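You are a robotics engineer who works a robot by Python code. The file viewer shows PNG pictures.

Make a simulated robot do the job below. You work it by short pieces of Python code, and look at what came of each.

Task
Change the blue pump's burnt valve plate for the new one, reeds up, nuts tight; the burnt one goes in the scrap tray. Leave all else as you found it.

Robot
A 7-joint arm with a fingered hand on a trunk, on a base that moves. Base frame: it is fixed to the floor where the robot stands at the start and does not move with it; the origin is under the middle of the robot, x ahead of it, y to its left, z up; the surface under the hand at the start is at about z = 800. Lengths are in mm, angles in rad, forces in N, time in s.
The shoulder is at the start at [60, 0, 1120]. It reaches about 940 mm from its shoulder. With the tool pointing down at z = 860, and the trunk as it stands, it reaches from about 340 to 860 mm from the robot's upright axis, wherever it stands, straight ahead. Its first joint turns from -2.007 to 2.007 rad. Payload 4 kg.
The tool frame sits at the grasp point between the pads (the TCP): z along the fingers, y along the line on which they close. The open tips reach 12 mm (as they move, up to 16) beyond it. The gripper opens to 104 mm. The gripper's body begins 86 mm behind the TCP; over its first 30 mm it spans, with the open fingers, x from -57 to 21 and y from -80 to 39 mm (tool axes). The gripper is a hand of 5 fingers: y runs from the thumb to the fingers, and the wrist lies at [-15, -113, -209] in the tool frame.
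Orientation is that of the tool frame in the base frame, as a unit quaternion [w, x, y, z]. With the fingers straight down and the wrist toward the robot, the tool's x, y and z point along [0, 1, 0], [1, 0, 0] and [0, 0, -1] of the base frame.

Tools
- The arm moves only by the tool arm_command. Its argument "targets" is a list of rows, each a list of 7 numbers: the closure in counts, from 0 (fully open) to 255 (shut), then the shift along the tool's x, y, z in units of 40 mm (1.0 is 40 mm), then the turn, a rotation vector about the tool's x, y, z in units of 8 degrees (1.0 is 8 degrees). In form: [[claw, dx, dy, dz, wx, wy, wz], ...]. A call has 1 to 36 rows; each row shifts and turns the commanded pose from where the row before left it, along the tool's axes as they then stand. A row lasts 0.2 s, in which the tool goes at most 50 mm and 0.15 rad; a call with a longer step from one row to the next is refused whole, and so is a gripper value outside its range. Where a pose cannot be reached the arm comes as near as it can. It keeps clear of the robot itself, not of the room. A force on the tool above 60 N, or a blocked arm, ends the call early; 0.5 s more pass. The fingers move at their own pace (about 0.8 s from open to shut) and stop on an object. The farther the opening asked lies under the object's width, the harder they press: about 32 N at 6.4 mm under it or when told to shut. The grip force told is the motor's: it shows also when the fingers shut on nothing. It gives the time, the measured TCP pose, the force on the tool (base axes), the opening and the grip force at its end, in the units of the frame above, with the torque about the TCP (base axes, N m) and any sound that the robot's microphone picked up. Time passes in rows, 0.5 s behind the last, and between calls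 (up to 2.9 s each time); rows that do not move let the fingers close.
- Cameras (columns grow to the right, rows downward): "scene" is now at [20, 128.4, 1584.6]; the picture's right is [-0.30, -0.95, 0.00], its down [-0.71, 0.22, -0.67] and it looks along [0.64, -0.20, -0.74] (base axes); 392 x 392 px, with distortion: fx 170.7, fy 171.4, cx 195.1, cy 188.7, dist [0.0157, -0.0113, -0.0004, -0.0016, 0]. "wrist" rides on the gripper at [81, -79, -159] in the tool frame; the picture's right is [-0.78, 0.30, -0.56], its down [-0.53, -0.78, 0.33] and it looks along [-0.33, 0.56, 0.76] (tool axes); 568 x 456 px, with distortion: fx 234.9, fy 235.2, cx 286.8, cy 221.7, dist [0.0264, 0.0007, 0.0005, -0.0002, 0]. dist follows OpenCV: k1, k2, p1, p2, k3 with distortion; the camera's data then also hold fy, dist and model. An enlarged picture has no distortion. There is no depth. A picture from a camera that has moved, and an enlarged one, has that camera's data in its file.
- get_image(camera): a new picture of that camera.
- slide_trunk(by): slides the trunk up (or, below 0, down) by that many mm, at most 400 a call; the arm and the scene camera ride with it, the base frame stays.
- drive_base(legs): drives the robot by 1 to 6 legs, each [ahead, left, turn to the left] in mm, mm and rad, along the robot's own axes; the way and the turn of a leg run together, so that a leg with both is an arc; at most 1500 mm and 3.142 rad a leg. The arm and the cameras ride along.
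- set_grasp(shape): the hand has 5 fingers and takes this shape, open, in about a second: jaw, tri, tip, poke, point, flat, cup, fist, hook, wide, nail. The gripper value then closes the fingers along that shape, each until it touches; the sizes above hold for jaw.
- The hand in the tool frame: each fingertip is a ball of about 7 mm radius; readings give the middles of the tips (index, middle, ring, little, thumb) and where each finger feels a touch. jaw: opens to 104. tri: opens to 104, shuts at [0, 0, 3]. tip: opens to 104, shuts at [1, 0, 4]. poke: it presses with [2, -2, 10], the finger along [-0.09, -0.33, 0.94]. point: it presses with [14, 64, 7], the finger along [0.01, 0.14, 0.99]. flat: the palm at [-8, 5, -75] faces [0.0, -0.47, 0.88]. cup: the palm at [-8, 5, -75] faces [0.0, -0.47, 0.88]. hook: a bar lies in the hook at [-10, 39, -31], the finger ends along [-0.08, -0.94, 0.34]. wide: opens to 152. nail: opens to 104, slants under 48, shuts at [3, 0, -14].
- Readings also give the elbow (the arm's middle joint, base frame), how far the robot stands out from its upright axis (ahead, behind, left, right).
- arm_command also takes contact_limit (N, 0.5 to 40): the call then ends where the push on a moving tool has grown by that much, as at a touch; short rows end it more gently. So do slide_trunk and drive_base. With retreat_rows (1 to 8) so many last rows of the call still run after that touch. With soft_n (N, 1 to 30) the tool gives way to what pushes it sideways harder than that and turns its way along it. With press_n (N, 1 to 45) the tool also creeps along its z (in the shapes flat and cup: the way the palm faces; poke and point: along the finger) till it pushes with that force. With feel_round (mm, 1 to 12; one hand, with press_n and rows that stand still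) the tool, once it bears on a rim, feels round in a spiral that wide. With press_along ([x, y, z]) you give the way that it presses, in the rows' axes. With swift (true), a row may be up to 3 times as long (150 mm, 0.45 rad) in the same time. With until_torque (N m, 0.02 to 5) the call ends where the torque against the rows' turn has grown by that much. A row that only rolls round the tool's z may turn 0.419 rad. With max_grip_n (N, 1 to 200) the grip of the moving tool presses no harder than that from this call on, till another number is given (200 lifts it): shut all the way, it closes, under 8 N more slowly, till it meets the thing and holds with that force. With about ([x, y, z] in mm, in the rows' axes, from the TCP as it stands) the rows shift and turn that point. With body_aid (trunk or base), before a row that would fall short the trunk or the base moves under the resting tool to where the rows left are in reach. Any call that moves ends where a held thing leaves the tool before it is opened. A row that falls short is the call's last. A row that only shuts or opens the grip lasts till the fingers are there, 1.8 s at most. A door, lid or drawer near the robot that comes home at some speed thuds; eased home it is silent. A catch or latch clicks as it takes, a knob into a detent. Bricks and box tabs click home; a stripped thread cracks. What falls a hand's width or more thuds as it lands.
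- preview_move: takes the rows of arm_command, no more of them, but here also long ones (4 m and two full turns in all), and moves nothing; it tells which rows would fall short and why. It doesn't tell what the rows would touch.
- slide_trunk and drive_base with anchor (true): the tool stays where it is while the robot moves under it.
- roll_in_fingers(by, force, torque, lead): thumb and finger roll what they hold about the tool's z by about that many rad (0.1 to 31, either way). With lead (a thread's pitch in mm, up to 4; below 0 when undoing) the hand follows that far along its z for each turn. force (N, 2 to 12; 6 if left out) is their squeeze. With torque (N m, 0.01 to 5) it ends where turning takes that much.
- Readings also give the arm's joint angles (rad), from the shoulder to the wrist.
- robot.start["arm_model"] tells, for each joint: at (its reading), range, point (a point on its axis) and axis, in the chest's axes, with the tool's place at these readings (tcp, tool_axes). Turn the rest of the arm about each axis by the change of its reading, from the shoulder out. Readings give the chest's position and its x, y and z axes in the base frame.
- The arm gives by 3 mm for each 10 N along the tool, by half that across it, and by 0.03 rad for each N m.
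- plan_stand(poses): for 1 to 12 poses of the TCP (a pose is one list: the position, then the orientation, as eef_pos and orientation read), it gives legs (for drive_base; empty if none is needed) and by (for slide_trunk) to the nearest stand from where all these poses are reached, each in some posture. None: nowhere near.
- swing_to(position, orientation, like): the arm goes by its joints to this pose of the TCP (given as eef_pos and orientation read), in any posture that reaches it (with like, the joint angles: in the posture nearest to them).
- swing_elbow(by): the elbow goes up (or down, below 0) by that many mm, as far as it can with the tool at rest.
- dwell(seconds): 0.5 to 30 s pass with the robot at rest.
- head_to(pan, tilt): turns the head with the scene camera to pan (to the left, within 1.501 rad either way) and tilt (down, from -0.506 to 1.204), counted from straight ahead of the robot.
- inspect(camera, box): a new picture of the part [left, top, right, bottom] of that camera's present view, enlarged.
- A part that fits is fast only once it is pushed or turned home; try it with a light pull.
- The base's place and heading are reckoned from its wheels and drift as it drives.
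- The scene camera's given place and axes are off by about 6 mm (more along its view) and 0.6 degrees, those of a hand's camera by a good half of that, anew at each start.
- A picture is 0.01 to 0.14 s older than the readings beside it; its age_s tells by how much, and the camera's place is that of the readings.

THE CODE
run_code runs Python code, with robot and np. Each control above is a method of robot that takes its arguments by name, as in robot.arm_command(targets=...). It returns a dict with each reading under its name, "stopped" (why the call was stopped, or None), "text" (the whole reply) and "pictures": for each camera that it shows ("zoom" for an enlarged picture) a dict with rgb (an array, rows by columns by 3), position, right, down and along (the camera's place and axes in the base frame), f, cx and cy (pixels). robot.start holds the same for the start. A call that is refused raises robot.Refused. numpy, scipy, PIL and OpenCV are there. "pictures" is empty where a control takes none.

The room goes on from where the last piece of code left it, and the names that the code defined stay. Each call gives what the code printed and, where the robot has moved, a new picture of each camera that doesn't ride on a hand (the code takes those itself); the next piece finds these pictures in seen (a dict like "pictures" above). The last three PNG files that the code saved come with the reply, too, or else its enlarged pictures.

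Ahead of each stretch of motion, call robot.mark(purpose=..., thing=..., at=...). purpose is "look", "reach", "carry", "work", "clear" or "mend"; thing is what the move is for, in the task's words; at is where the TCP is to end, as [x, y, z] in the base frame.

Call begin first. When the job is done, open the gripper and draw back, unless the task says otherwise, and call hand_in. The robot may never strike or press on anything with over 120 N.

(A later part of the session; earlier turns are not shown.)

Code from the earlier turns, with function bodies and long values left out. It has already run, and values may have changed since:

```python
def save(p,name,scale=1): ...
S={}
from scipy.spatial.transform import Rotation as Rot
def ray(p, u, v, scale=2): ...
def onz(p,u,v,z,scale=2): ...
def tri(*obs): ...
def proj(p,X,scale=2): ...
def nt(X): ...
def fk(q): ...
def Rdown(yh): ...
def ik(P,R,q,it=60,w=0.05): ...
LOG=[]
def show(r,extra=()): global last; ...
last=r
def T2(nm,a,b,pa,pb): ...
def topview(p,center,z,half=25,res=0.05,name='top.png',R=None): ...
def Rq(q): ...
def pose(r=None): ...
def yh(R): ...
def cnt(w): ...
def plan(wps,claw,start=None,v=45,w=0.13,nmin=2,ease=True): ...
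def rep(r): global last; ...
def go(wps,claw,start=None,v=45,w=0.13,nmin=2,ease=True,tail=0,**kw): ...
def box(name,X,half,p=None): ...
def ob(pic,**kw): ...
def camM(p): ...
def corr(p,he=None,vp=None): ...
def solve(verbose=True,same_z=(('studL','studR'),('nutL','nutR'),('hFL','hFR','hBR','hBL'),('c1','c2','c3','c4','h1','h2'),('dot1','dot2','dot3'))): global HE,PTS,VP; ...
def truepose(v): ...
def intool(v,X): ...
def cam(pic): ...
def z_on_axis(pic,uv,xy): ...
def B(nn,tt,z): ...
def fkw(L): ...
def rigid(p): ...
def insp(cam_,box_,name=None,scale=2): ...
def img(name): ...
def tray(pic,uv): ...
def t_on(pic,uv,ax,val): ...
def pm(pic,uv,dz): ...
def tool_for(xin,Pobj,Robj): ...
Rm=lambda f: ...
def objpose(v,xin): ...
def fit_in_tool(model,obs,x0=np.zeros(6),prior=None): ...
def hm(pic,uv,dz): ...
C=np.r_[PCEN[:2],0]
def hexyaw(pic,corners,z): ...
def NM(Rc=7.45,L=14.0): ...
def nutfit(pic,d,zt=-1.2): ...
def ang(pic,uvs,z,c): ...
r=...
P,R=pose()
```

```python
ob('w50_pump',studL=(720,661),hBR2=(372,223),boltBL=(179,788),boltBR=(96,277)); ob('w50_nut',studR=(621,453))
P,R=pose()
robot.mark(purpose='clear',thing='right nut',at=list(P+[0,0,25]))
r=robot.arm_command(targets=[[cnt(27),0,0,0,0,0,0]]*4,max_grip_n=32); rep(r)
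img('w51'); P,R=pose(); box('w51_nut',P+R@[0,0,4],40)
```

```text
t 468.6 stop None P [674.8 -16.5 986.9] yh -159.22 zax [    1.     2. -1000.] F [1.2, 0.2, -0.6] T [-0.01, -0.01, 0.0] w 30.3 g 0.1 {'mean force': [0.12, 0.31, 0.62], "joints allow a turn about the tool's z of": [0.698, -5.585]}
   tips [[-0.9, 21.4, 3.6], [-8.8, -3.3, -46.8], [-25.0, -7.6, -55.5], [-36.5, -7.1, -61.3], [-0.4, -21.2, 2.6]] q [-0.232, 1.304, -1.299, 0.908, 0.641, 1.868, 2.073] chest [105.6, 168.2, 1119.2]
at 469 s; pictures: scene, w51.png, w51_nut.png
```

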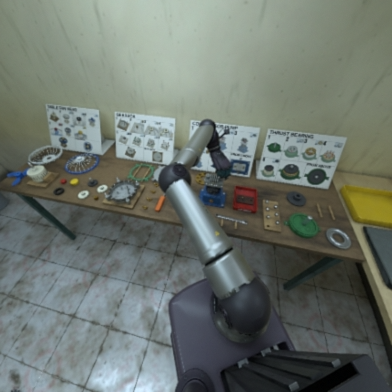

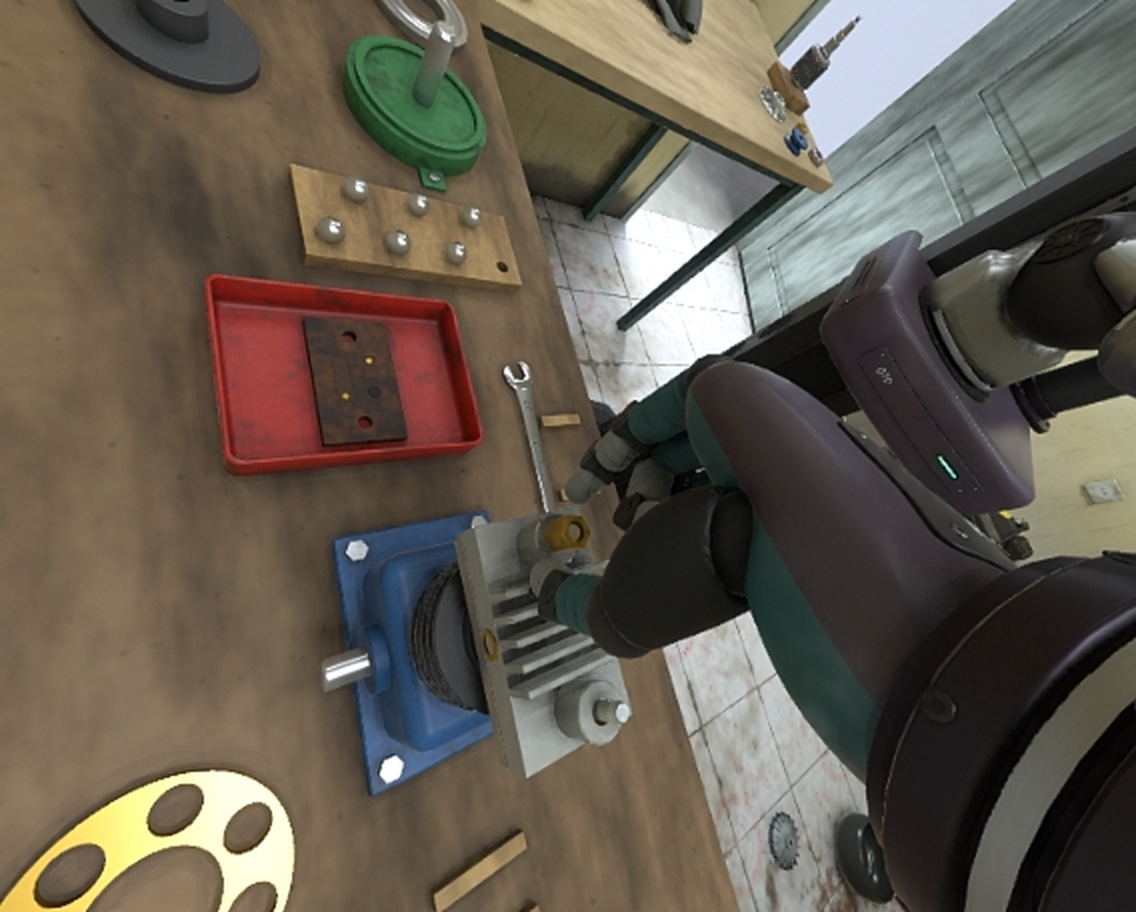

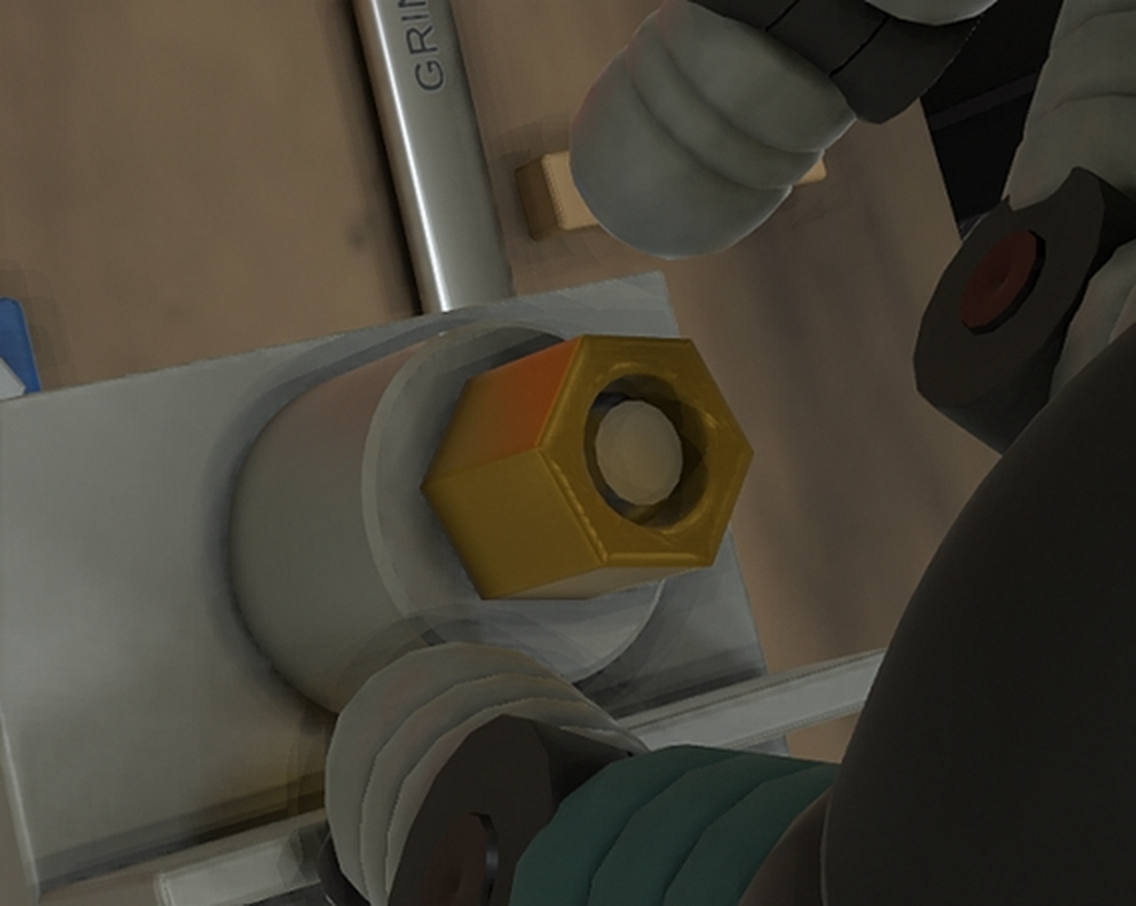

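```python
print(hexyaw('w51_nut',[(582,335),(692,339),(754,453),(713,566),(602,564),(538,447)],990.3))
P0=np.array([675.0,-16.4,987.2]); R0_=Rdown(-159)
Pn=np.r_[PTS['nL'][:2],0]-Rdown(1.6)@[0.6,0,0]
robot.mark(purpose='reach',thing='left nut',at=list(Pn+[0,0,813]))
wps=[(P0+[0,0,20],Rdown(-156)),(P0+[-15,15,36],Rdown(-135)),(B(490,400,1005),Rdown(-62)),(Pn+[0,-3,900],Rdown(-18)),(Pn+[0,0,840],Rdown(0)),(Pn+[0,0,815.5],Rdown(1.6))]
rows=plan(wps,cnt(26),start=(P0,R0_),v=36,w=0.135); print(len(rows),robot.preview_move(targets=rows)['text'])
r=robot.arm_command(targets=rows,max_grip_n=8); rep(r)
img('w52'); P,R=pose(); box('w52_nut',P+R@[0,0,4],40)
```

```text
(array([675.62, -14.69, 990.3 ]), np.float64(17.65697931518169), array([7.52, 7.54, 7.47, 7.55, 7.44, 7.41]))
27 every row is in reach
fingertips at the last pose, as now bent (base frame): [[633.0, 134.0, 812.0], [608.0, 124.0, 862.0], [605.0, 108.0, 871.0], [604.0, 96.0, 877.0], [591.0, 133.0, 813.0]]
t 474.4 stop None P [610.8 132.7 817.8] yh 1.13 zax [    4.    -1. -1000.] F [0.7, 0.1, -0.2] T [0.0, 0.02, -0.02] w 24.1 g 0.1 {"joints allow a turn about the tool's z of": [3.84, -0.524]}
   tips [[0.0, 20.1, 4.1], [-8.6, -3.8, -47.3], [-25.0, -7.6, -55.5], [-36.0, -7.6, -62.2], [0.1, -20.1, 3.4]] q [0.145, 0.789, -0.009, 2.098, -0.276, -0.403, 0.12] chest [105.0, 168.1, 1118.8]
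at 474 s; pictures: scene, w52.png, w52_nut.png
```

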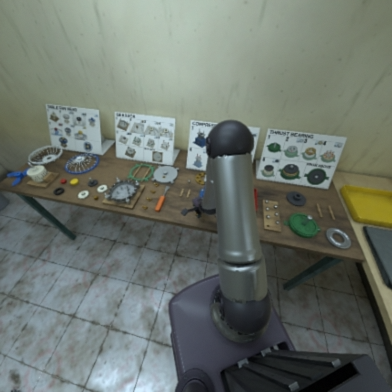

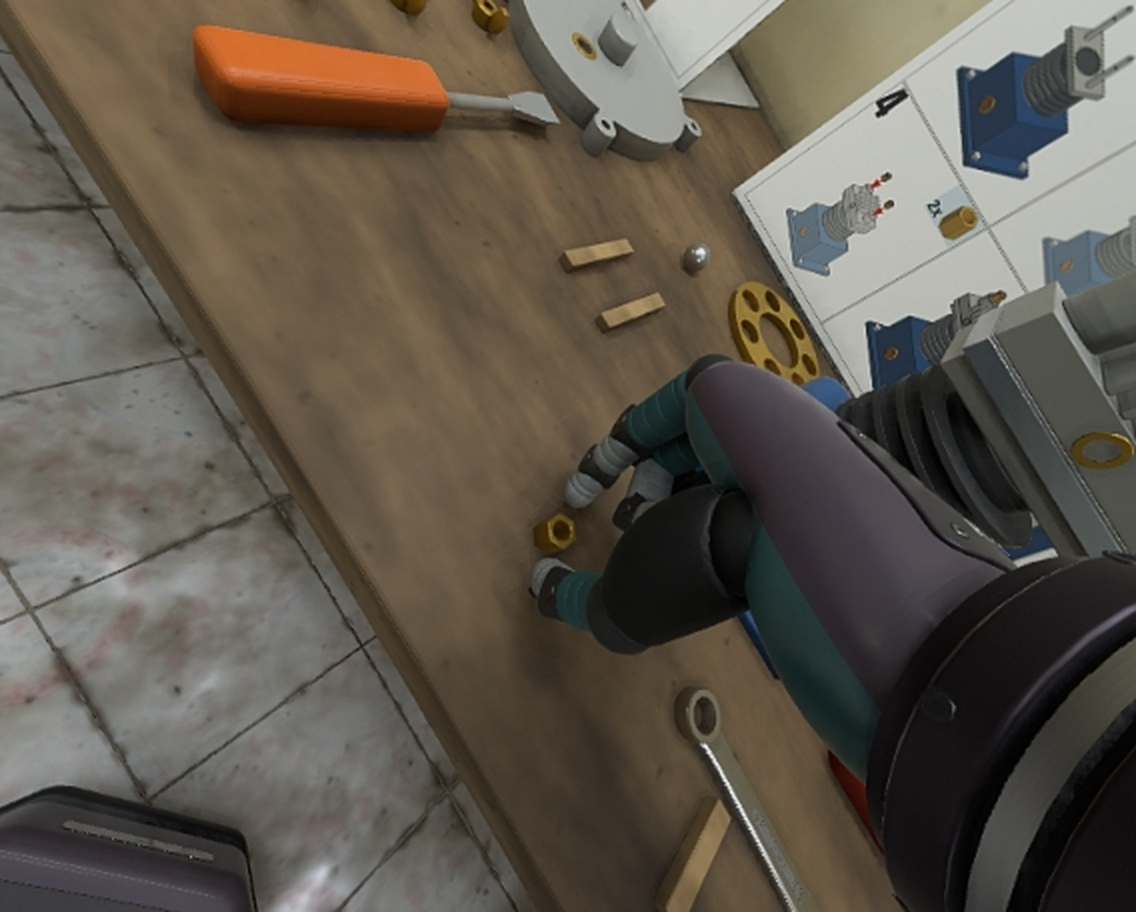

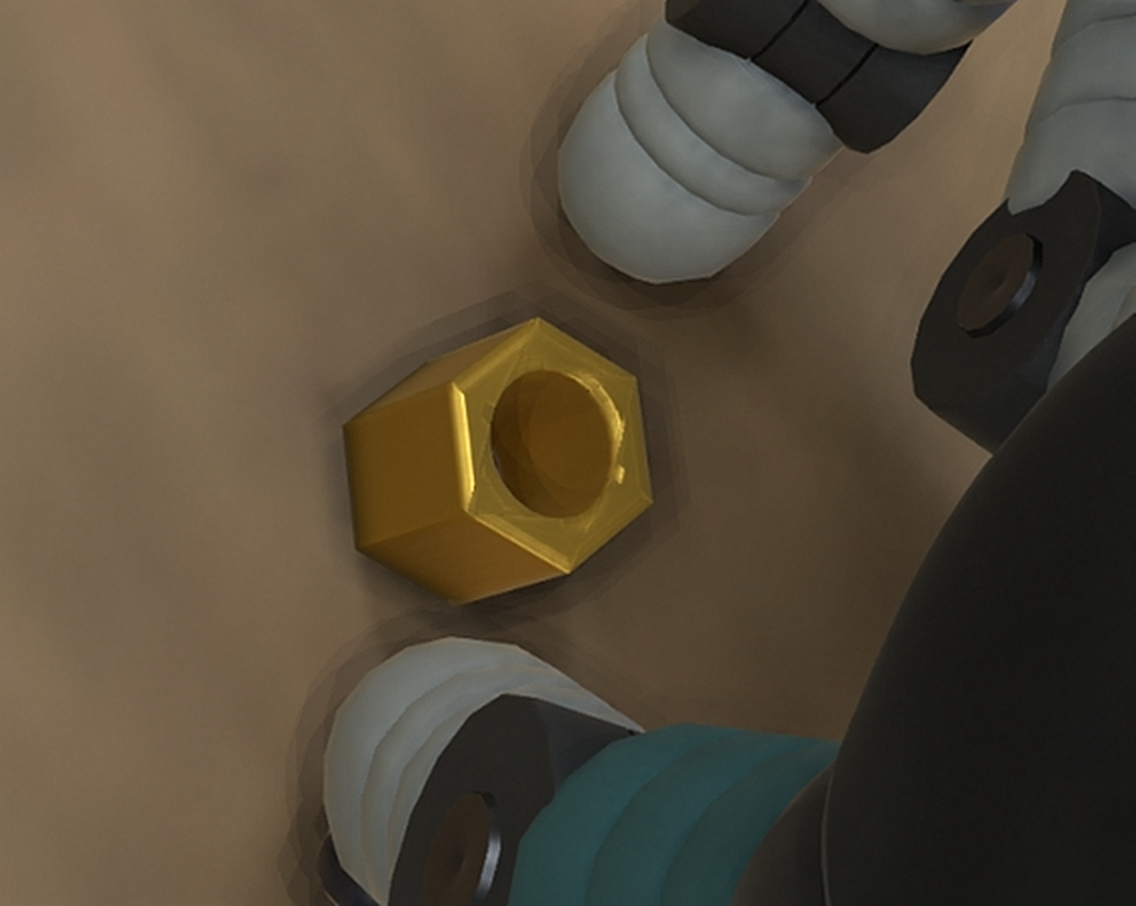

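```python
zt=S['w52']['tcp'][2]-813.5
x52=nutfit('w52_nut',dict(t0=(450,381),t1=(538,317),t2=(637,376),t3=(653,502),t4=(569,574),t5=(465,512),b0=(343,426),b5=(355,549),b1=(427,364),c=(555,444)),zt=zt)
X=x52[:3]; dx,dy,dz=X[0]-0.8,X[1]-0.1,X[2]+0.6; print(dx,dy,dz)
r=robot.arm_command(targets=[[cnt(24),dx/80,dy/80,dz/80,0,0,0],[cnt(20),dx/80,dy/80,dz/80,0,0,0]]+[[255,0,0,0,0,0,0]]*2,max_grip_n=8); rep(r)
img('w53'); P,R=pose(); box('w53_nut',P+R@[0,0,4],40)
```

```text
in tool [ 0.83 -0.19  3.73] deg [ 0.03 -0.49  0.19] sd [0.13 0.12 0.25] [0.23 0.24 0.22] res [ 0.7  1.3 -0.8  0.6 -1.6  1.7 -1.2  0.6 -0.6 -1.8  0.5  0.   0.2 -0.2  0.9  0.5  0.7 -0.8  1.  -1.8 -0.1 -0.1 -1.6]
0.03058853283630969 -0.2868756197281912 4.334953161059432
t 476.4 stop None P [610.2 133.7 811. ] yh 1.46 zax [    3.    -3. -1000.] F [0.1, 0.5, 0.5] T [0.02, 0.02, -0.01] w 15.3 g 8.3 {'mean force': [-0.2, 0.15, 0.01], 'touch': [[1.5, 6.0, 2.7], None, None, None, [1.2, -6.7, 2.0]], "joints allow a turn about the tool's z of": [3.84, -0.524]}
   tips [[0.6, 11.2, 3.3], [-8.1, -4.3, -54.9], [-25.2, -6.6, -63.2], [-36.1, -7.0, -68.2], [0.0, -13.6, 1.8]] q [0.143, 0.81, -0.009, 2.089, -0.278, -0.415, 0.117] chest [104.0, 167.7, 1117.9]
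at 476 s; pictures: scene, w53.png, w53_nut.png
```

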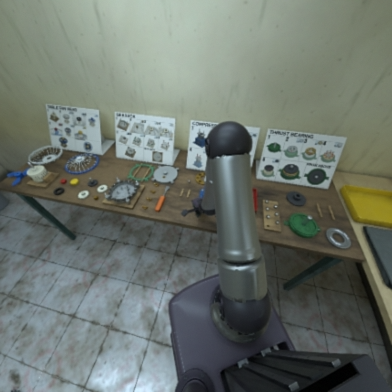

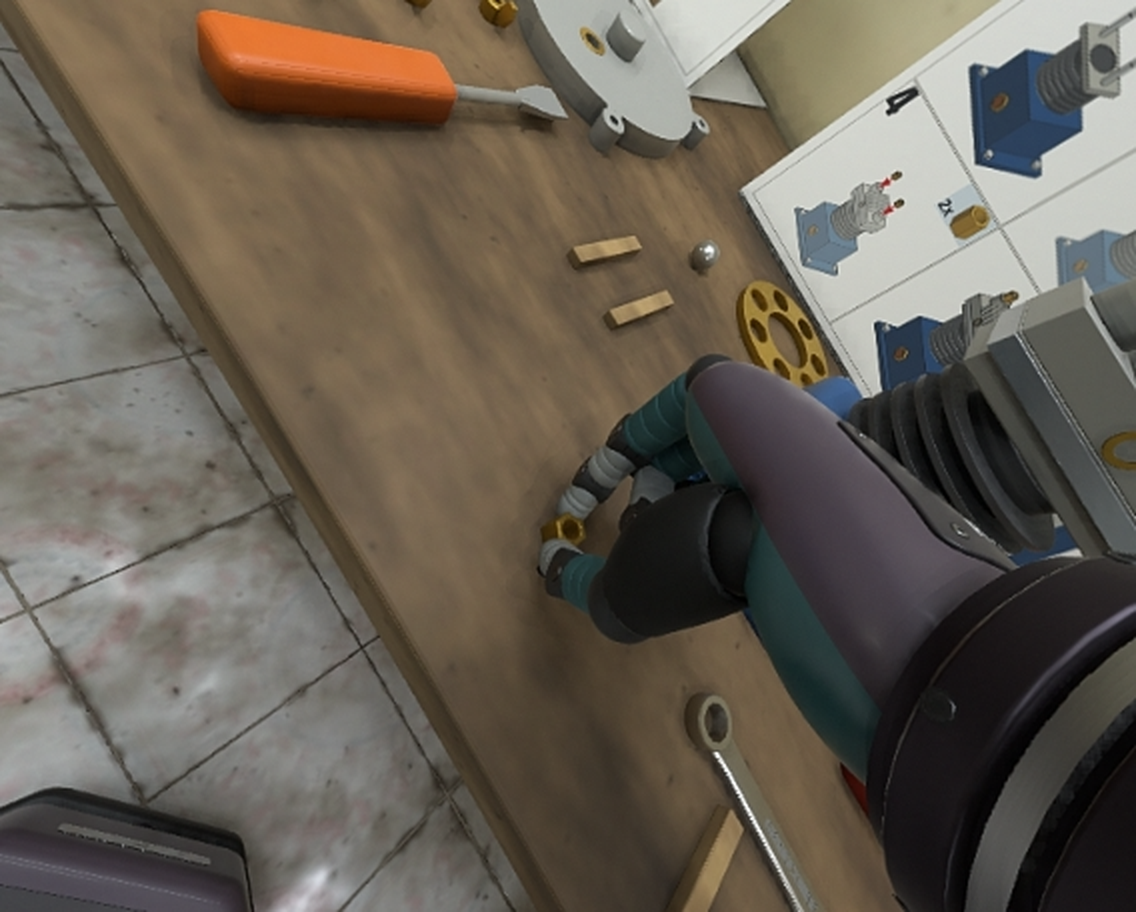

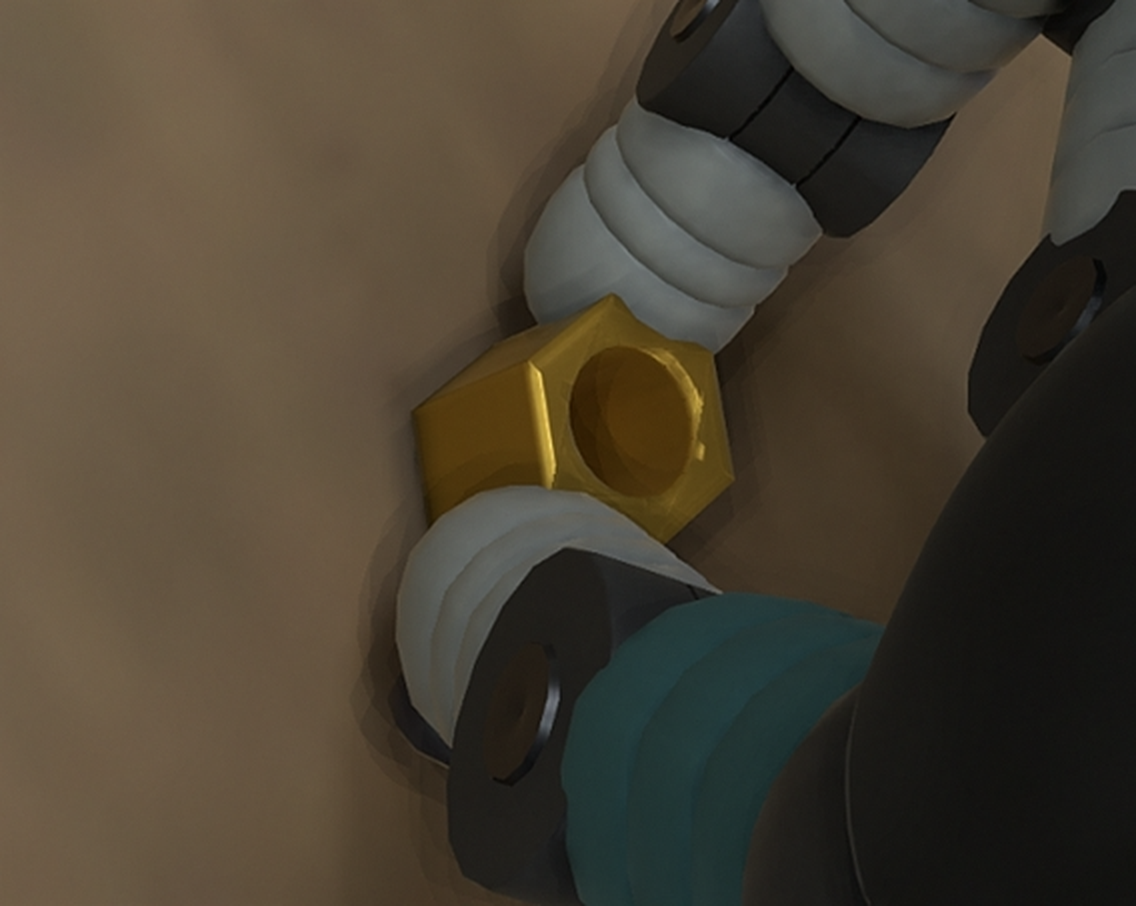

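```python
x53=nutfit('w53_nut',dict(t0=(528,361),t1=(613,293),t3=(734,477),t5=(549,490),b0=(412,411),c=(635,421)),zt=-1.5)
bot=x53[:3]+Rot.from_rotvec(x53[3:]).as_matrix()@[0,0,13.3]; print(bot)
P0=np.array([610.0,133.3,812.3])
for YS in (60,0):
    Pa=PTS['studL']+[0,0,6]-Rdown(YS)@bot
    wps=[(P0+[0,0,25],Rdown(1.5)),(P0+[2,-5,125],Rdown(1.5+0.1*YS)),(B(505,410,1012),Rdown(0.55*YS)),(Pa+[-5,4,12],Rdown(YS*0.98)),(Pa,Rdown(YS))]
    rows=plan(wps,255,start=(P0,Rdown(1.5)),v=34); pv=robot.preview_move(targets=rows); print(YS,len(rows),{k:v for k,v in pv.items() if k!='pictures'})
    # my own model of the joint path
    q=np.array(last['joint angles']); ch=np.array(last['chest position']); Pp,Rp=P0.copy(),Rdown(1.5)
    for i,row in enumerate(rows):
        Pp=Pp+Rp@np.array(row[1:4])*40; Rp=Rp@Rot.from_rotvec(np.radians(np.array(row[4:])*8)).as_matrix()
        q,e,_=ik(Pp-ch,Rp,q,it=15,w=0.02)
        if i%2==0: print('  ',i,q,round(e,1))
```

```text
in tool [-0.33 -0.1  -1.57] deg [ 1.95 -0.32 -1.04] sd [0.14 0.13 0.27] [0.35 0.35 0.3 ] res [ 0.6 -0.6 -1.4  0.1 -1.   1.2 -0.1  1.5  0.9 -0.   0.9 -2.2 -0.4 -0.  -0.2]
[-0.41 -0.55 11.72]
60 14 {'stopped': None, 'text': 'every row is in reach\nfingertips at the last pose, as now bent (base frame): [[714.0, 54.0, 1004.0], [714.0, 37.0, 1062.0], [727.0, 26.0, 1070.0], [737.0, 20.0, 1075.0], [703.0, 33.0, 1005.0]]', 'every row is in reach': '', 'fingertips at the last pose, as now bent (base frame)': [[714.0, 54.0, 1004.0], [714.0, 37.0, 1062.0], [727.0, 26.0, 1070.0], [737.0, 20.0, 1075.0], [703.0, 33.0, 1005.0]]}
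   0 [ 0.16  0.77  0.    2.1  -0.29 -0.38  0.13] 0.0
   2 [ 0.25  0.59  0.1   2.13 -0.39 -0.22  0.17] 0.0
   4 [ 0.66  0.48  0.53  2.1  -0.62  0.01  0.23] 0.0
   6 [ 1.18  0.68  1.14  1.97 -0.69  0.35 -0.08] 0.0
   8 [ 1.25  0.94  1.34  1.76 -0.68  0.67 -0.45] 0.0
   10 [ 1.16  1.14  1.41  1.48 -0.67  0.97 -0.81] 0.0
   12 [ 1.08  1.21  1.41  1.3  -0.66  1.13 -0.99] 0.0
0 12 {'stopped': None, 'text': 'every row is in reach\nfingertips at the last pose, as now bent (base frame): [[721.0, 45.0, 1004.0], [706.0, 36.0, 1062.0], [703.0, 19.0, 1070.0], [703.0, 8.0, 1075.0], [697.0, 44.0, 1005.0]]', 'every row is in reach': '', 'fingertips at the last pose, as now bent (base frame)': [[721.0, 45.0, 1004.0], [706.0, 36.0, 1062.0], [703.0, 19.0, 1070.0], [703.0, 8.0, 1075.0], [697.0, 44.0, 1005.0]]}
   0 [ 0.16  0.77  0.    2.1  -0.29 -0.38  0.13] 0.0
   2 [ 0.22  0.6   0.07  2.13 -0.35 -0.23  0.17] 0.0
   4 [ 0.41  0.44  0.28  2.12 -0.45 -0.04  0.23] 0.0
   6 [ 0.76  0.38  0.64  2.01 -0.45  0.2   0.18] 0.0
   8 [ 0.83  0.49  0.7   1.83 -0.44  0.31  0.09] 0.0
   10 [ 0.81  0.59  0.69  1.69 -0.46  0.37  0.05] 0.0
at 476 s; pictures: scene
```

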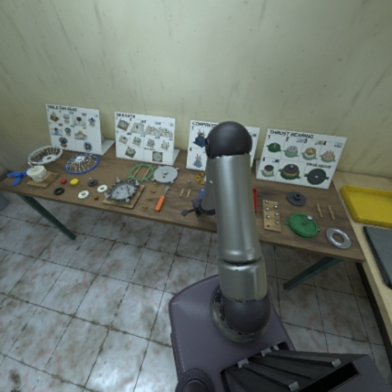

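```python
print(PTS)
print(pose())
print(bot)
```

```text
{'studL': array([709.52,  44.05, 989.81]), 'studR': array([675.71, -14.78, 989.8 ]), 'nutL': array([709.43,  44.13, 991.15]), 'nutR': array([675.7 , -14.75, 991.12]), 'hFL': array([692.38,  69.7 , 959.57]), 'hFR': array([645.05, -12.98, 959.47]), 'hBR': array([692.94, -40.49, 959.61]), 'hBL': array([740.32,  42.19, 959.62]), 'hFLb': array([692.33,  69.89, 944.42]), 'hFRb': array([644.8 , -13.03, 944.45]), 'plFLb': array([692.31,  69.73, 935.87]), 'h1': array([804.81, 182.04, 816.74]), 'h2': array([751.95, 139.39, 816.69]), 'c1': array([798.03, 211.94, 816.67]), 'c2': array([832.85, 168.99, 816.67]), 'c3': array([758.53, 109.19, 816.66]), 'c4': array([723.69, 152.11, 816.69]), 'riv': array([761.17, 159.68, 817.48]), 'riv2': array([795.55, 161.63, 817.45]), 'ring': array([572.86,  33.64, 809.28]), 's1a': array([508.49,  38.69, 807.97]), 's1b': array([546.46,  17.05, 807.83]), 's2a': array([473.91, -21.87, 807.73]), 's2b': array([511.53, -43.49, 807.27]), 'dot1': array([546.96,  45.3 , 800.48]), 'dot2': array([ 505.87, -120.88,  800.48]), 'dot3': array([598.39, -58.4 , 800.48]), 'boltFR': array([623.17, -19.56, 813.8 ]), 'nR': array([586.87, 100.61, 813.24]), 'boltBL': array([762.15,  48.74, 812.94]), 'boltFL': array([687.1 ,  91.64, 813.58]), 'nL': array([609.91, 133.12, 813.26]), 'fFL': array([693.59,  66.72, 935.63]), 'fBL': array([736.94,  42.34, 936.7 ]), 'hFL2': array([692.32,  69.61, 959.53]), 'hFR2': array([645.2 , -13.44, 959.05]), 'boltBR': array([698.44, -62.53, 813.56]), 'hBR2': array([693.77, -40.71, 959.28])}
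(array([610.2, 133.7, 811. ]), array([[-0.03,  1.  ,  0.  ],
       [ 1.  ,  0.03, -0.  ],
       [-0.  ,  0.  , -1.  ]]))
[-0.41 -0.55 11.72]
at 476 s; pictures: none, as the robot has not moved
```

```python
YS=60
P0=np.array([610,133.3,812.3]); Pa=PTS['studL']+np.array([0,0,6])-Rdown(YS)@bot
wps=[(P0+[0,0,25],Rdown(1.5)),(P0+[2,-5,125],Rdown(1.5+0.1*YS)),(B(505,410,1012),Rdown(0.55*YS)),(Pa+[-5,4,12],Rdown(YS*0.98)),(Pa,Rdown(YS))]
rows=plan(wps,255,start=(P0,Rdown(1.5)),v=34)
print(Pa,len(rows))
pv=robot.preview_move(targets=rows); print(pv['text'][:400])
robot.mark(purpose='carry',thing='left nut',at=[float(x) for x in Pa])
r=rep(robot.arm_command(targets=rows,max_grip_n=8))
p=img('w54')
```

```text
[ 709.44   44.74 1007.54] 14
every row is in reach
fingertips at the last pose, as now bent (base frame): [[714.0, 54.0, 1004.0], [714.0, 37.0, 1062.0], [727.0, 26.0, 1070.0], [737.0, 20.0, 1075.0], [703.0, 33.0, 1005.0]]
t 479.9 stop None P [ 708.9   42.5 1008.5] yh 59.98 zax [    6.    -2. -1000.] F [-0.2, 0.5, 0.5] T [0.02, -0.02, -0.03] w 13.8 g 7.6 {'touch': [[1.7, 6.1, 3.4], None, None, None, [0.9, -7.2, 1.9]], "joints allow a turn about the tool's z of": [4.014, -1.222]}
   tips [[0.6, 11.2, 3.3], [-7.7, -3.8, -57.4], [-25.9, -4.1, -66.4], [-37.0, -5.9, -71.1], [0.0, -13.6, 1.8]] q [1.068, 1.182, 1.347, 1.297, -0.585, 1.093, -1.051] chest [104.2, 165.1, 1119.7]
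at 480 s; pictures: scene, w54.png
```

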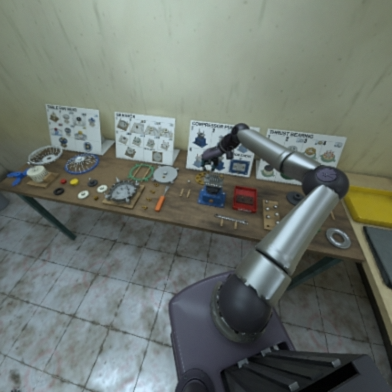

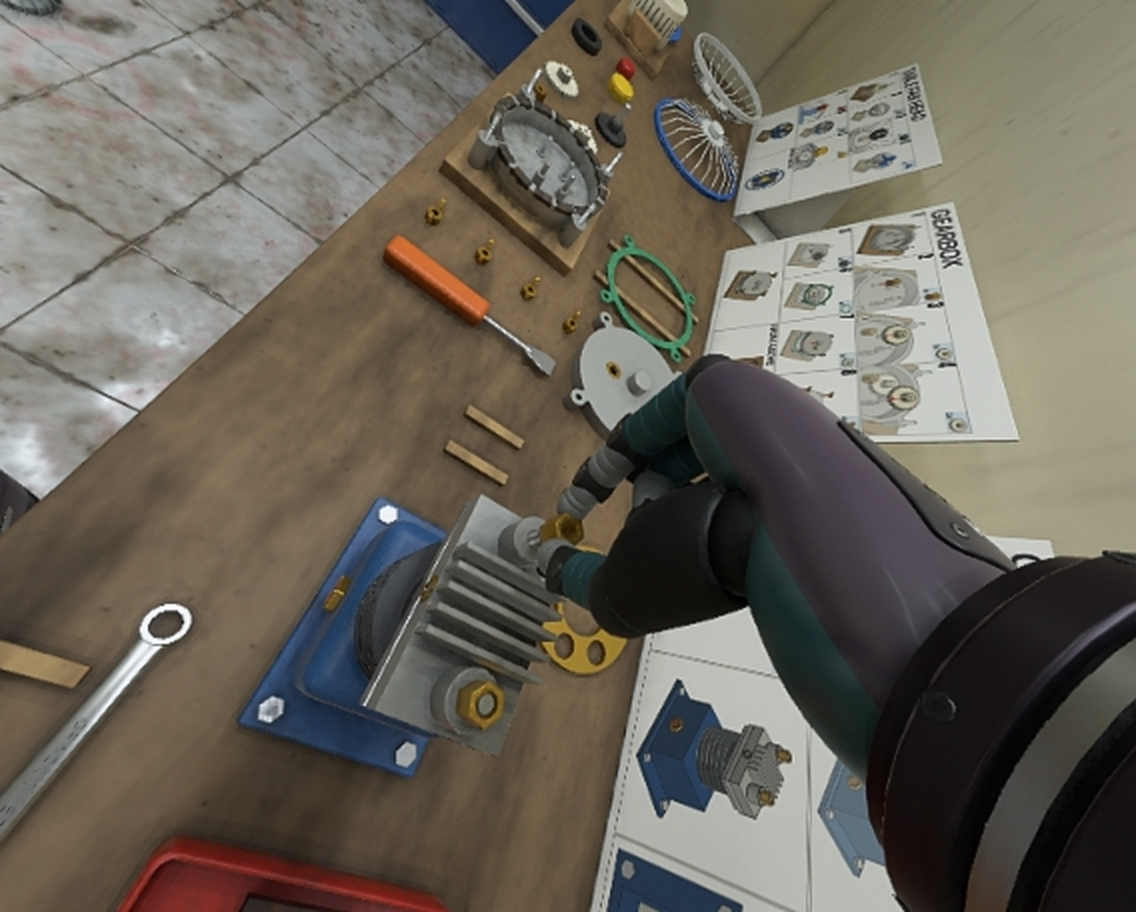

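```python
pa=insp('wrist',[245,242,305,290],'w54_a')
pb=insp('wrist',[110,315,290,400],'w54_b')
pc=insp('wrist',[170,235,270,315],'w54_c')
for nm in ['w54_a','w54_b','w54_c']:
    p=S[nm]; print(nm,p['rgb'].shape,{k:np.round(proj(p,PTS[k],2)[0],0) for k in ['studL','studR','boltFL','boltFR','boltBR','hFL2','hFR2','hBR2']})
```

```text
w54_a (453, 568, 3) {'studL': array([551., 480.]), 'studR': array([ -30., 2069.]), 'boltFL': array([-964.,  292.]), 'boltFR': array([-2047.,  2112.]), 'boltBR': array([-771., 2552.]), 'hFL2': array([-101.,   99.]), 'hFR2': array([-1081.,  2148.]), 'hBR2': array([ 101., 2573.])}
w54_b (453, 568, 3) {'studL': array([1034., -111.]), 'studR': array([837., 428.]), 'boltFL': array([ 520., -175.]), 'boltFR': array([153., 442.]), 'boltBR': array([586., 591.]), 'hFL2': array([ 813., -240.]), 'hFR2': array([481., 455.]), 'hBR2': array([881., 598.])}
w54_c (453, 568, 3) {'studL': array([1179.,  369.]), 'studR': array([ 831., 1323.]), 'boltFL': array([270., 256.]), 'boltFR': array([-380., 1349.]), 'boltBR': array([ 386., 1613.]), 'hFL2': array([788., 141.]), 'hFR2': array([ 200., 1371.]), 'hBR2': array([ 909., 1626.])}
at 480 s; pictures: w54_a.png, w54_b.png, w54_c.png
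```

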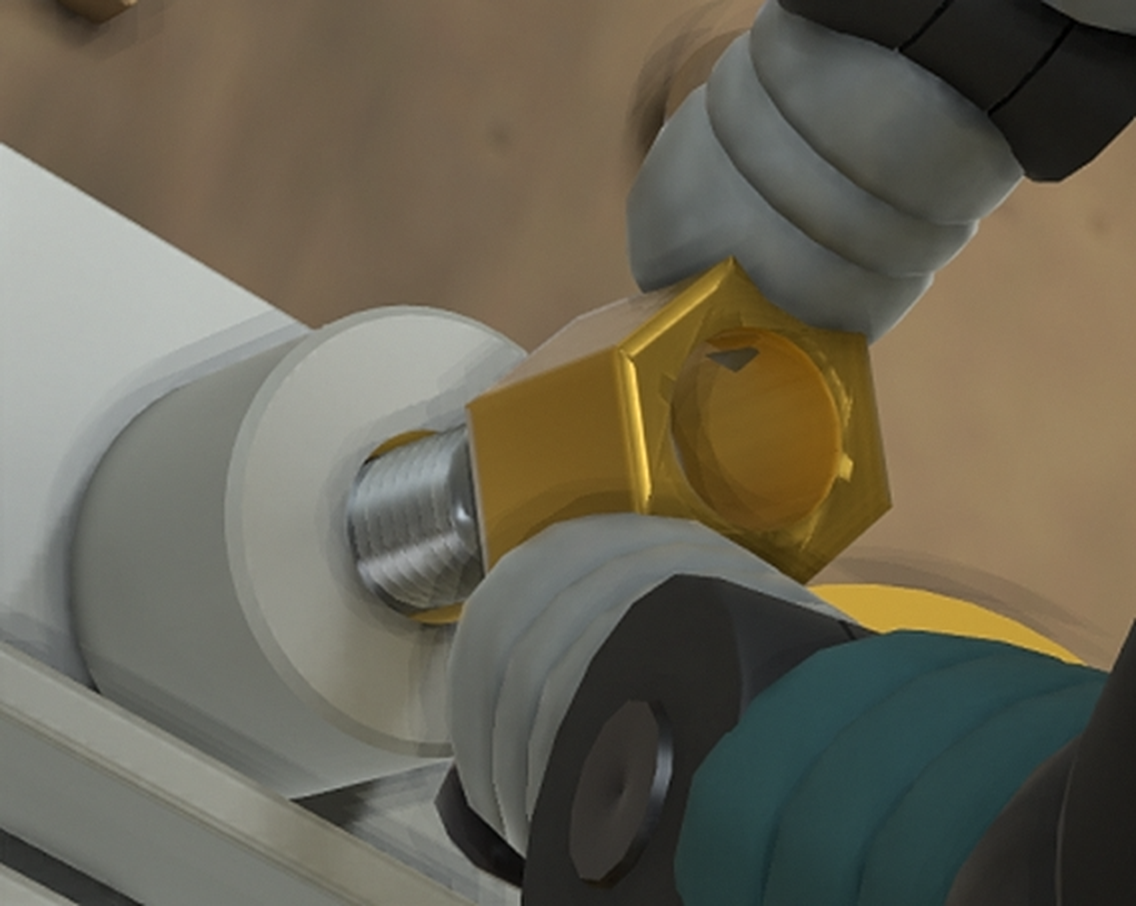

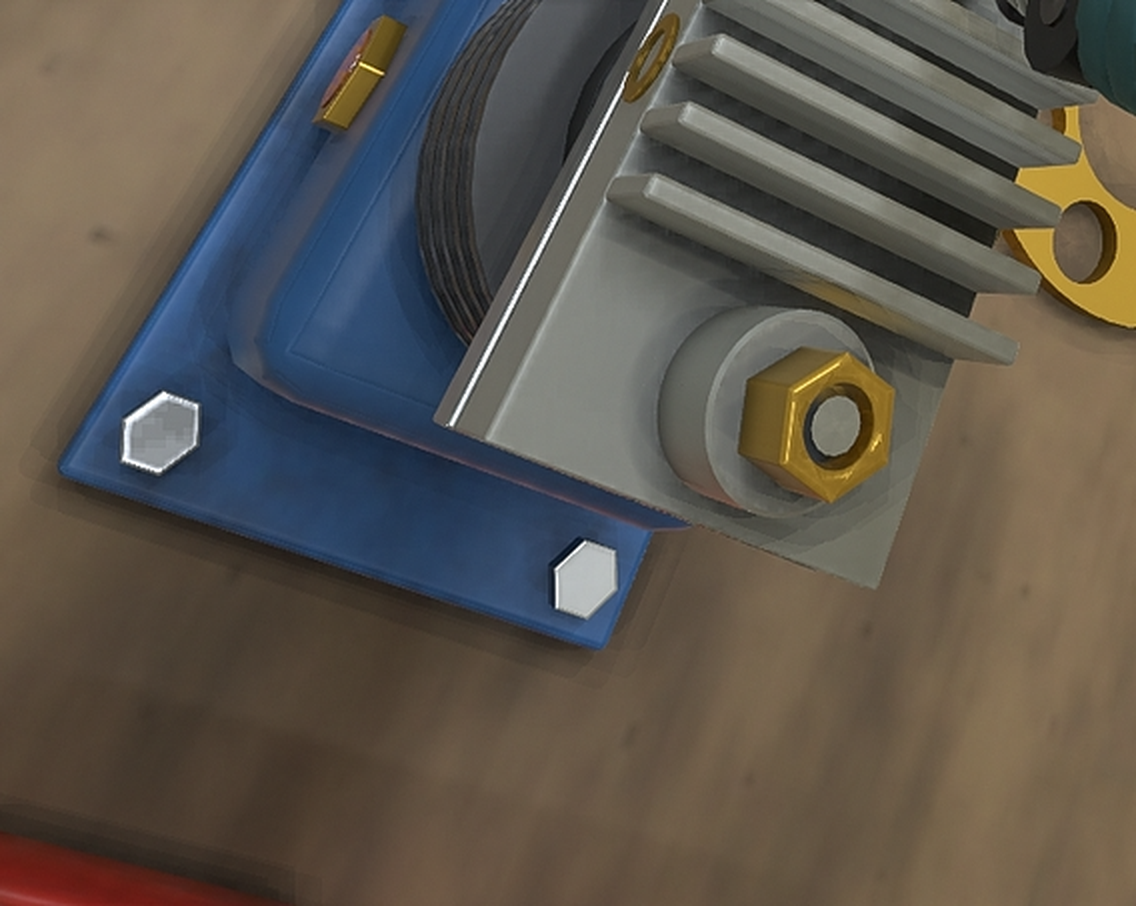

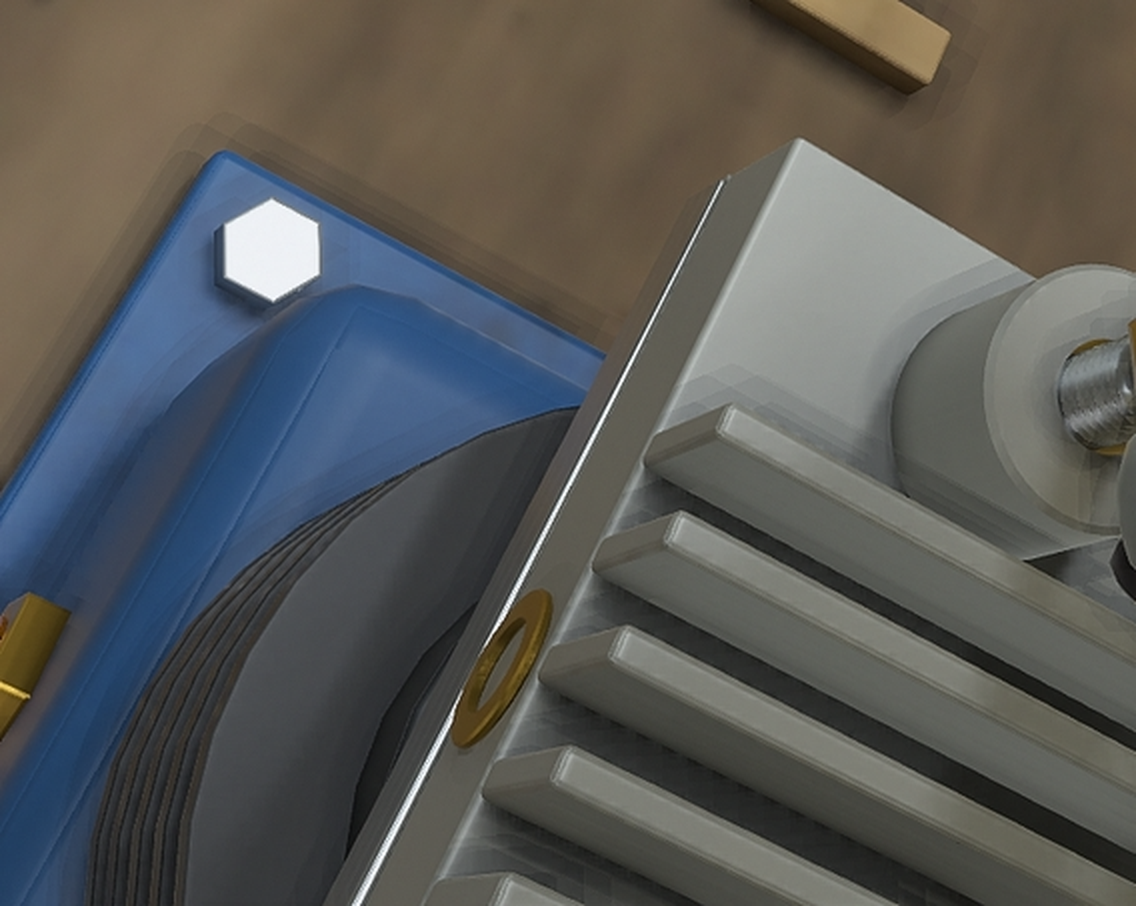

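```python
ob('w54_b',studR=(835,425),boltFR=(161,432),boltBR=(587,578),hFR2=(491,441),hBR2=(877,587))
ob('w54_c',boltFL=(272,250),hFL2=(799,140))
solve(False)
print(truepose('w54'), PTS['studL'],PTS['studR'])
print('studL in tool',intool('w54',PTS['studL']))
print(x53)
M=NM(7.45,13.3)
print(M)
```

```text
cost 142.33797830610078 HE [ 0.35 -1.21 -1.45] [-7.59 -0.71 -0.2 ] sd [0.32 0.33 0.55] [1.2  0.94 1.44]
[(('hFLb', 'w0_pump'), [-0.2, -2.1]), (('hFL2', 'w42_pump'), [2.1, 1.3]), (('hFR2', 'w42_pump'), [3.3, 0.0]), (('hFR2', 'w43_pump'), [2.3, 0.1]), (('hFL2', 'w45_pump'), [-2.6, 2.1]), (('studL', 'w48_pump'), [0.2, 2.4]), (('hFL2', 'w49_pump'), [2.9, -3.4]), (('hBR2', 'w50_pump'), [-3.1, 0.4]), (('studR', 'w54_b'), [0.8, -3.0]), (('hFRb', 'w1_pump'), [2.1, -1.5]), (('hFR', 'w8_pump'), [2.9, -2.3]), (('hFLb', 'w11_pump'), [2.3, -0.6]), (('c2', 'w5_all'), [0.1, 2.6]), (('hFL2', 'w54_c'), [-2.6, 0.0])]
(array([ 707.86,   42.85, 1009.11]), array([[-0.87,  0.5 ,  0.01],
       [ 0.5 ,  0.87, -0.  ],
       [-0.01,  0.  , -1.  ]])) [709.53  44.   989.68] [675.65 -14.87 989.63]
studL in tool [-0.74  1.78 19.44]
[-0.33 -0.1  -1.57  0.03 -0.01 -0.02]
{'t0': (7.45, 0, 0.4), 't1': (3.725, np.float64(6.4518892581940674), 0.4), 't2': (-3.725, np.float64(6.4518892581940674), 0.4), 't3': (-7.45, 0, 0.4), 't4': (-3.725, np.float64(-6.4518892581940674), 0.4), 't5': (3.725, np.float64(-6.4518892581940674), 0.4), 'b0': (7.45, 0, 13.3), 'b5': (3.725, np.float64(-6.4518892581940674), 13.3), 'b1': (3.725, np.float64(6.4518892581940674), 13.3), 'c': (0, 0, 0)}
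at 480 s; pictures: none, as the robot has not moved
```

```python
x54=nutfit('w54_a',dict(t0=(621,352),t1=(733,258),t2=(866,335),t3=(891,506),t5=(644,517),b0=(467,405),c=(757,430)),zt=-1.57)
bot=x54[:3]+Rot.from_rotvec(x54[3:]).as_matrix()@np.array([0,0,13.3]); print('bot',bot)
# overlay
from PIL import Image, ImageDraw
im=Image.open('w54_a.png').convert('RGB'); d=ImageDraw.Draw(im)
c=cam('w54_a')
def circ(cn,rad,col):
    a=np.linspace(0,2*np.pi,60); X=np.array(cn)+np.c_[rad*np.cos(a),rad*np.sin(a),0*a]; uv=proj(c,X); d.line([tuple(u) for u in uv],fill=col,width=1)
sL=PTS['studL']
circ(sL,3.2,'red'); circ([sL[0],sL[1],977],4,'red'); circ([sL[0],sL[1],977],11,'lime'); circ([sL[0],sL[1],959.5],11,'lime')
im.save('w54_o.png')
```

```text
in tool [-0.   -0.24 -1.23] deg [ 0.06  0.11 -0.8 ] sd [0.14 0.13 0.26] [0.34 0.34 0.26] res [-1.  -3.2 -0.1 -0.6 -0.5  1.3 -0.4  0.3 -0.9  4.4 -0.1  0.3  3.3 -2.6 -0.3 -0.1  1.1]
bot [ 0.02 -0.25 12.07]
at 480 s; pictures: w54_o.png
```

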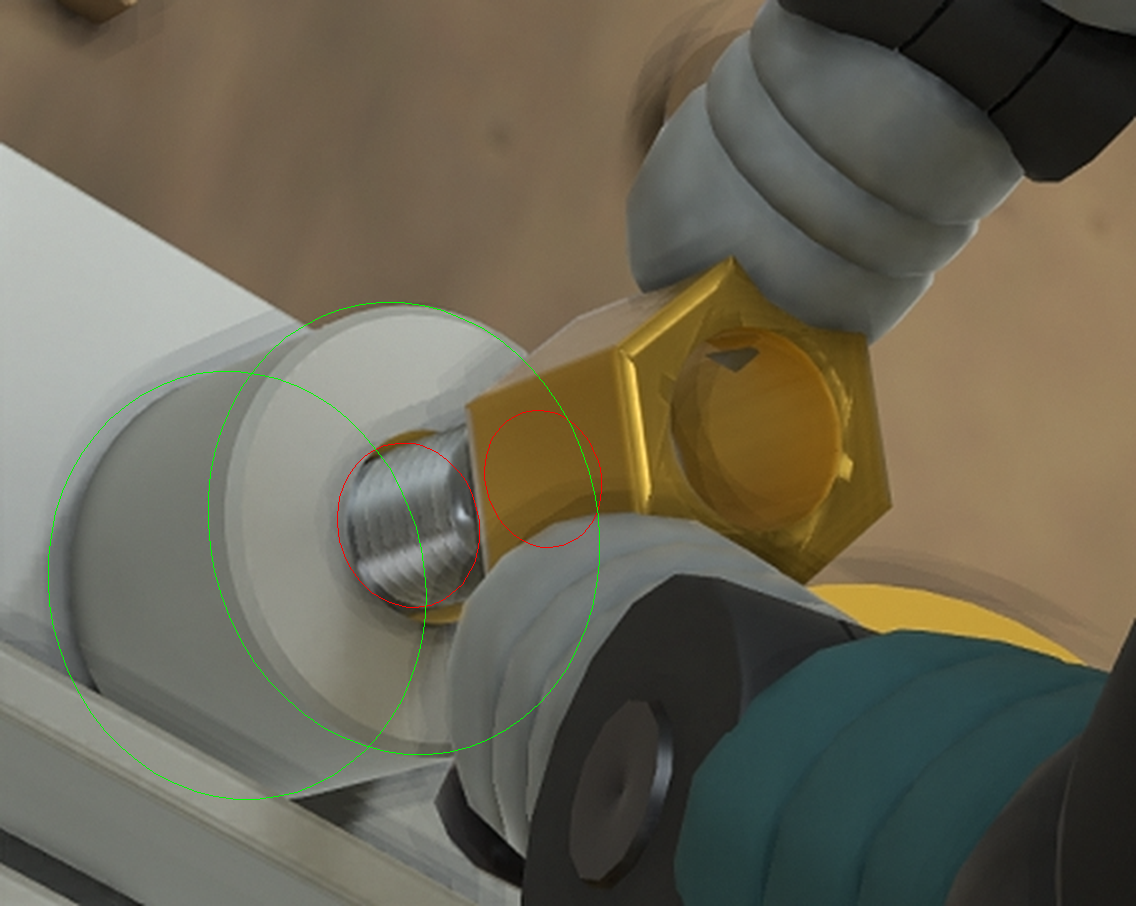

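```python
robot.mark(purpose='carry',thing='left nut',at=[709.5,44.2,991.5])
dl=np.array([-0.8,1.8,5.0])
rows=[[255]+list(dl*f/40)+[0,0,0] for f in (0.4,0.4,0.2)]
r=rep(robot.arm_command(targets=rows,max_grip_n=8,contact_limit=4))
p=img('w55')
pa=insp('wrist',[245,242,305,290],'w55_a')
pb=insp('wrist',[110,315,290,400],'w55_b')
pc=insp('wrist',[170,235,270,315],'w55_c')
```

```text
t 481.7 stop None P [ 711.1   45.5 1002.3] yh 59.87 zax [    6.    -2. -1000.] F [0.0, 0.3, -0.8] T [0.01, 0.0, 0.01] w 13.8 g 8.1 {'touch': [[1.5, 5.7, 3.0], None, None, None, [0.6, -7.7, 1.6]], "joints allow a turn about the tool's z of": [4.014, -1.222]}
   tips [[0.6, 11.2, 3.3], [-7.7, -3.8, -57.4], [-25.9, -4.1, -66.4], [-37.0, -5.9, -71.1], [0.0, -13.6, 1.8]] q [1.058, 1.19, 1.337, 1.297, -0.588, 1.079, -1.051] chest [104.2, 165.1, 1119.7]
at 482 s; pictures: scene, w55_a.png, w55_b.png, w55_c.png
```

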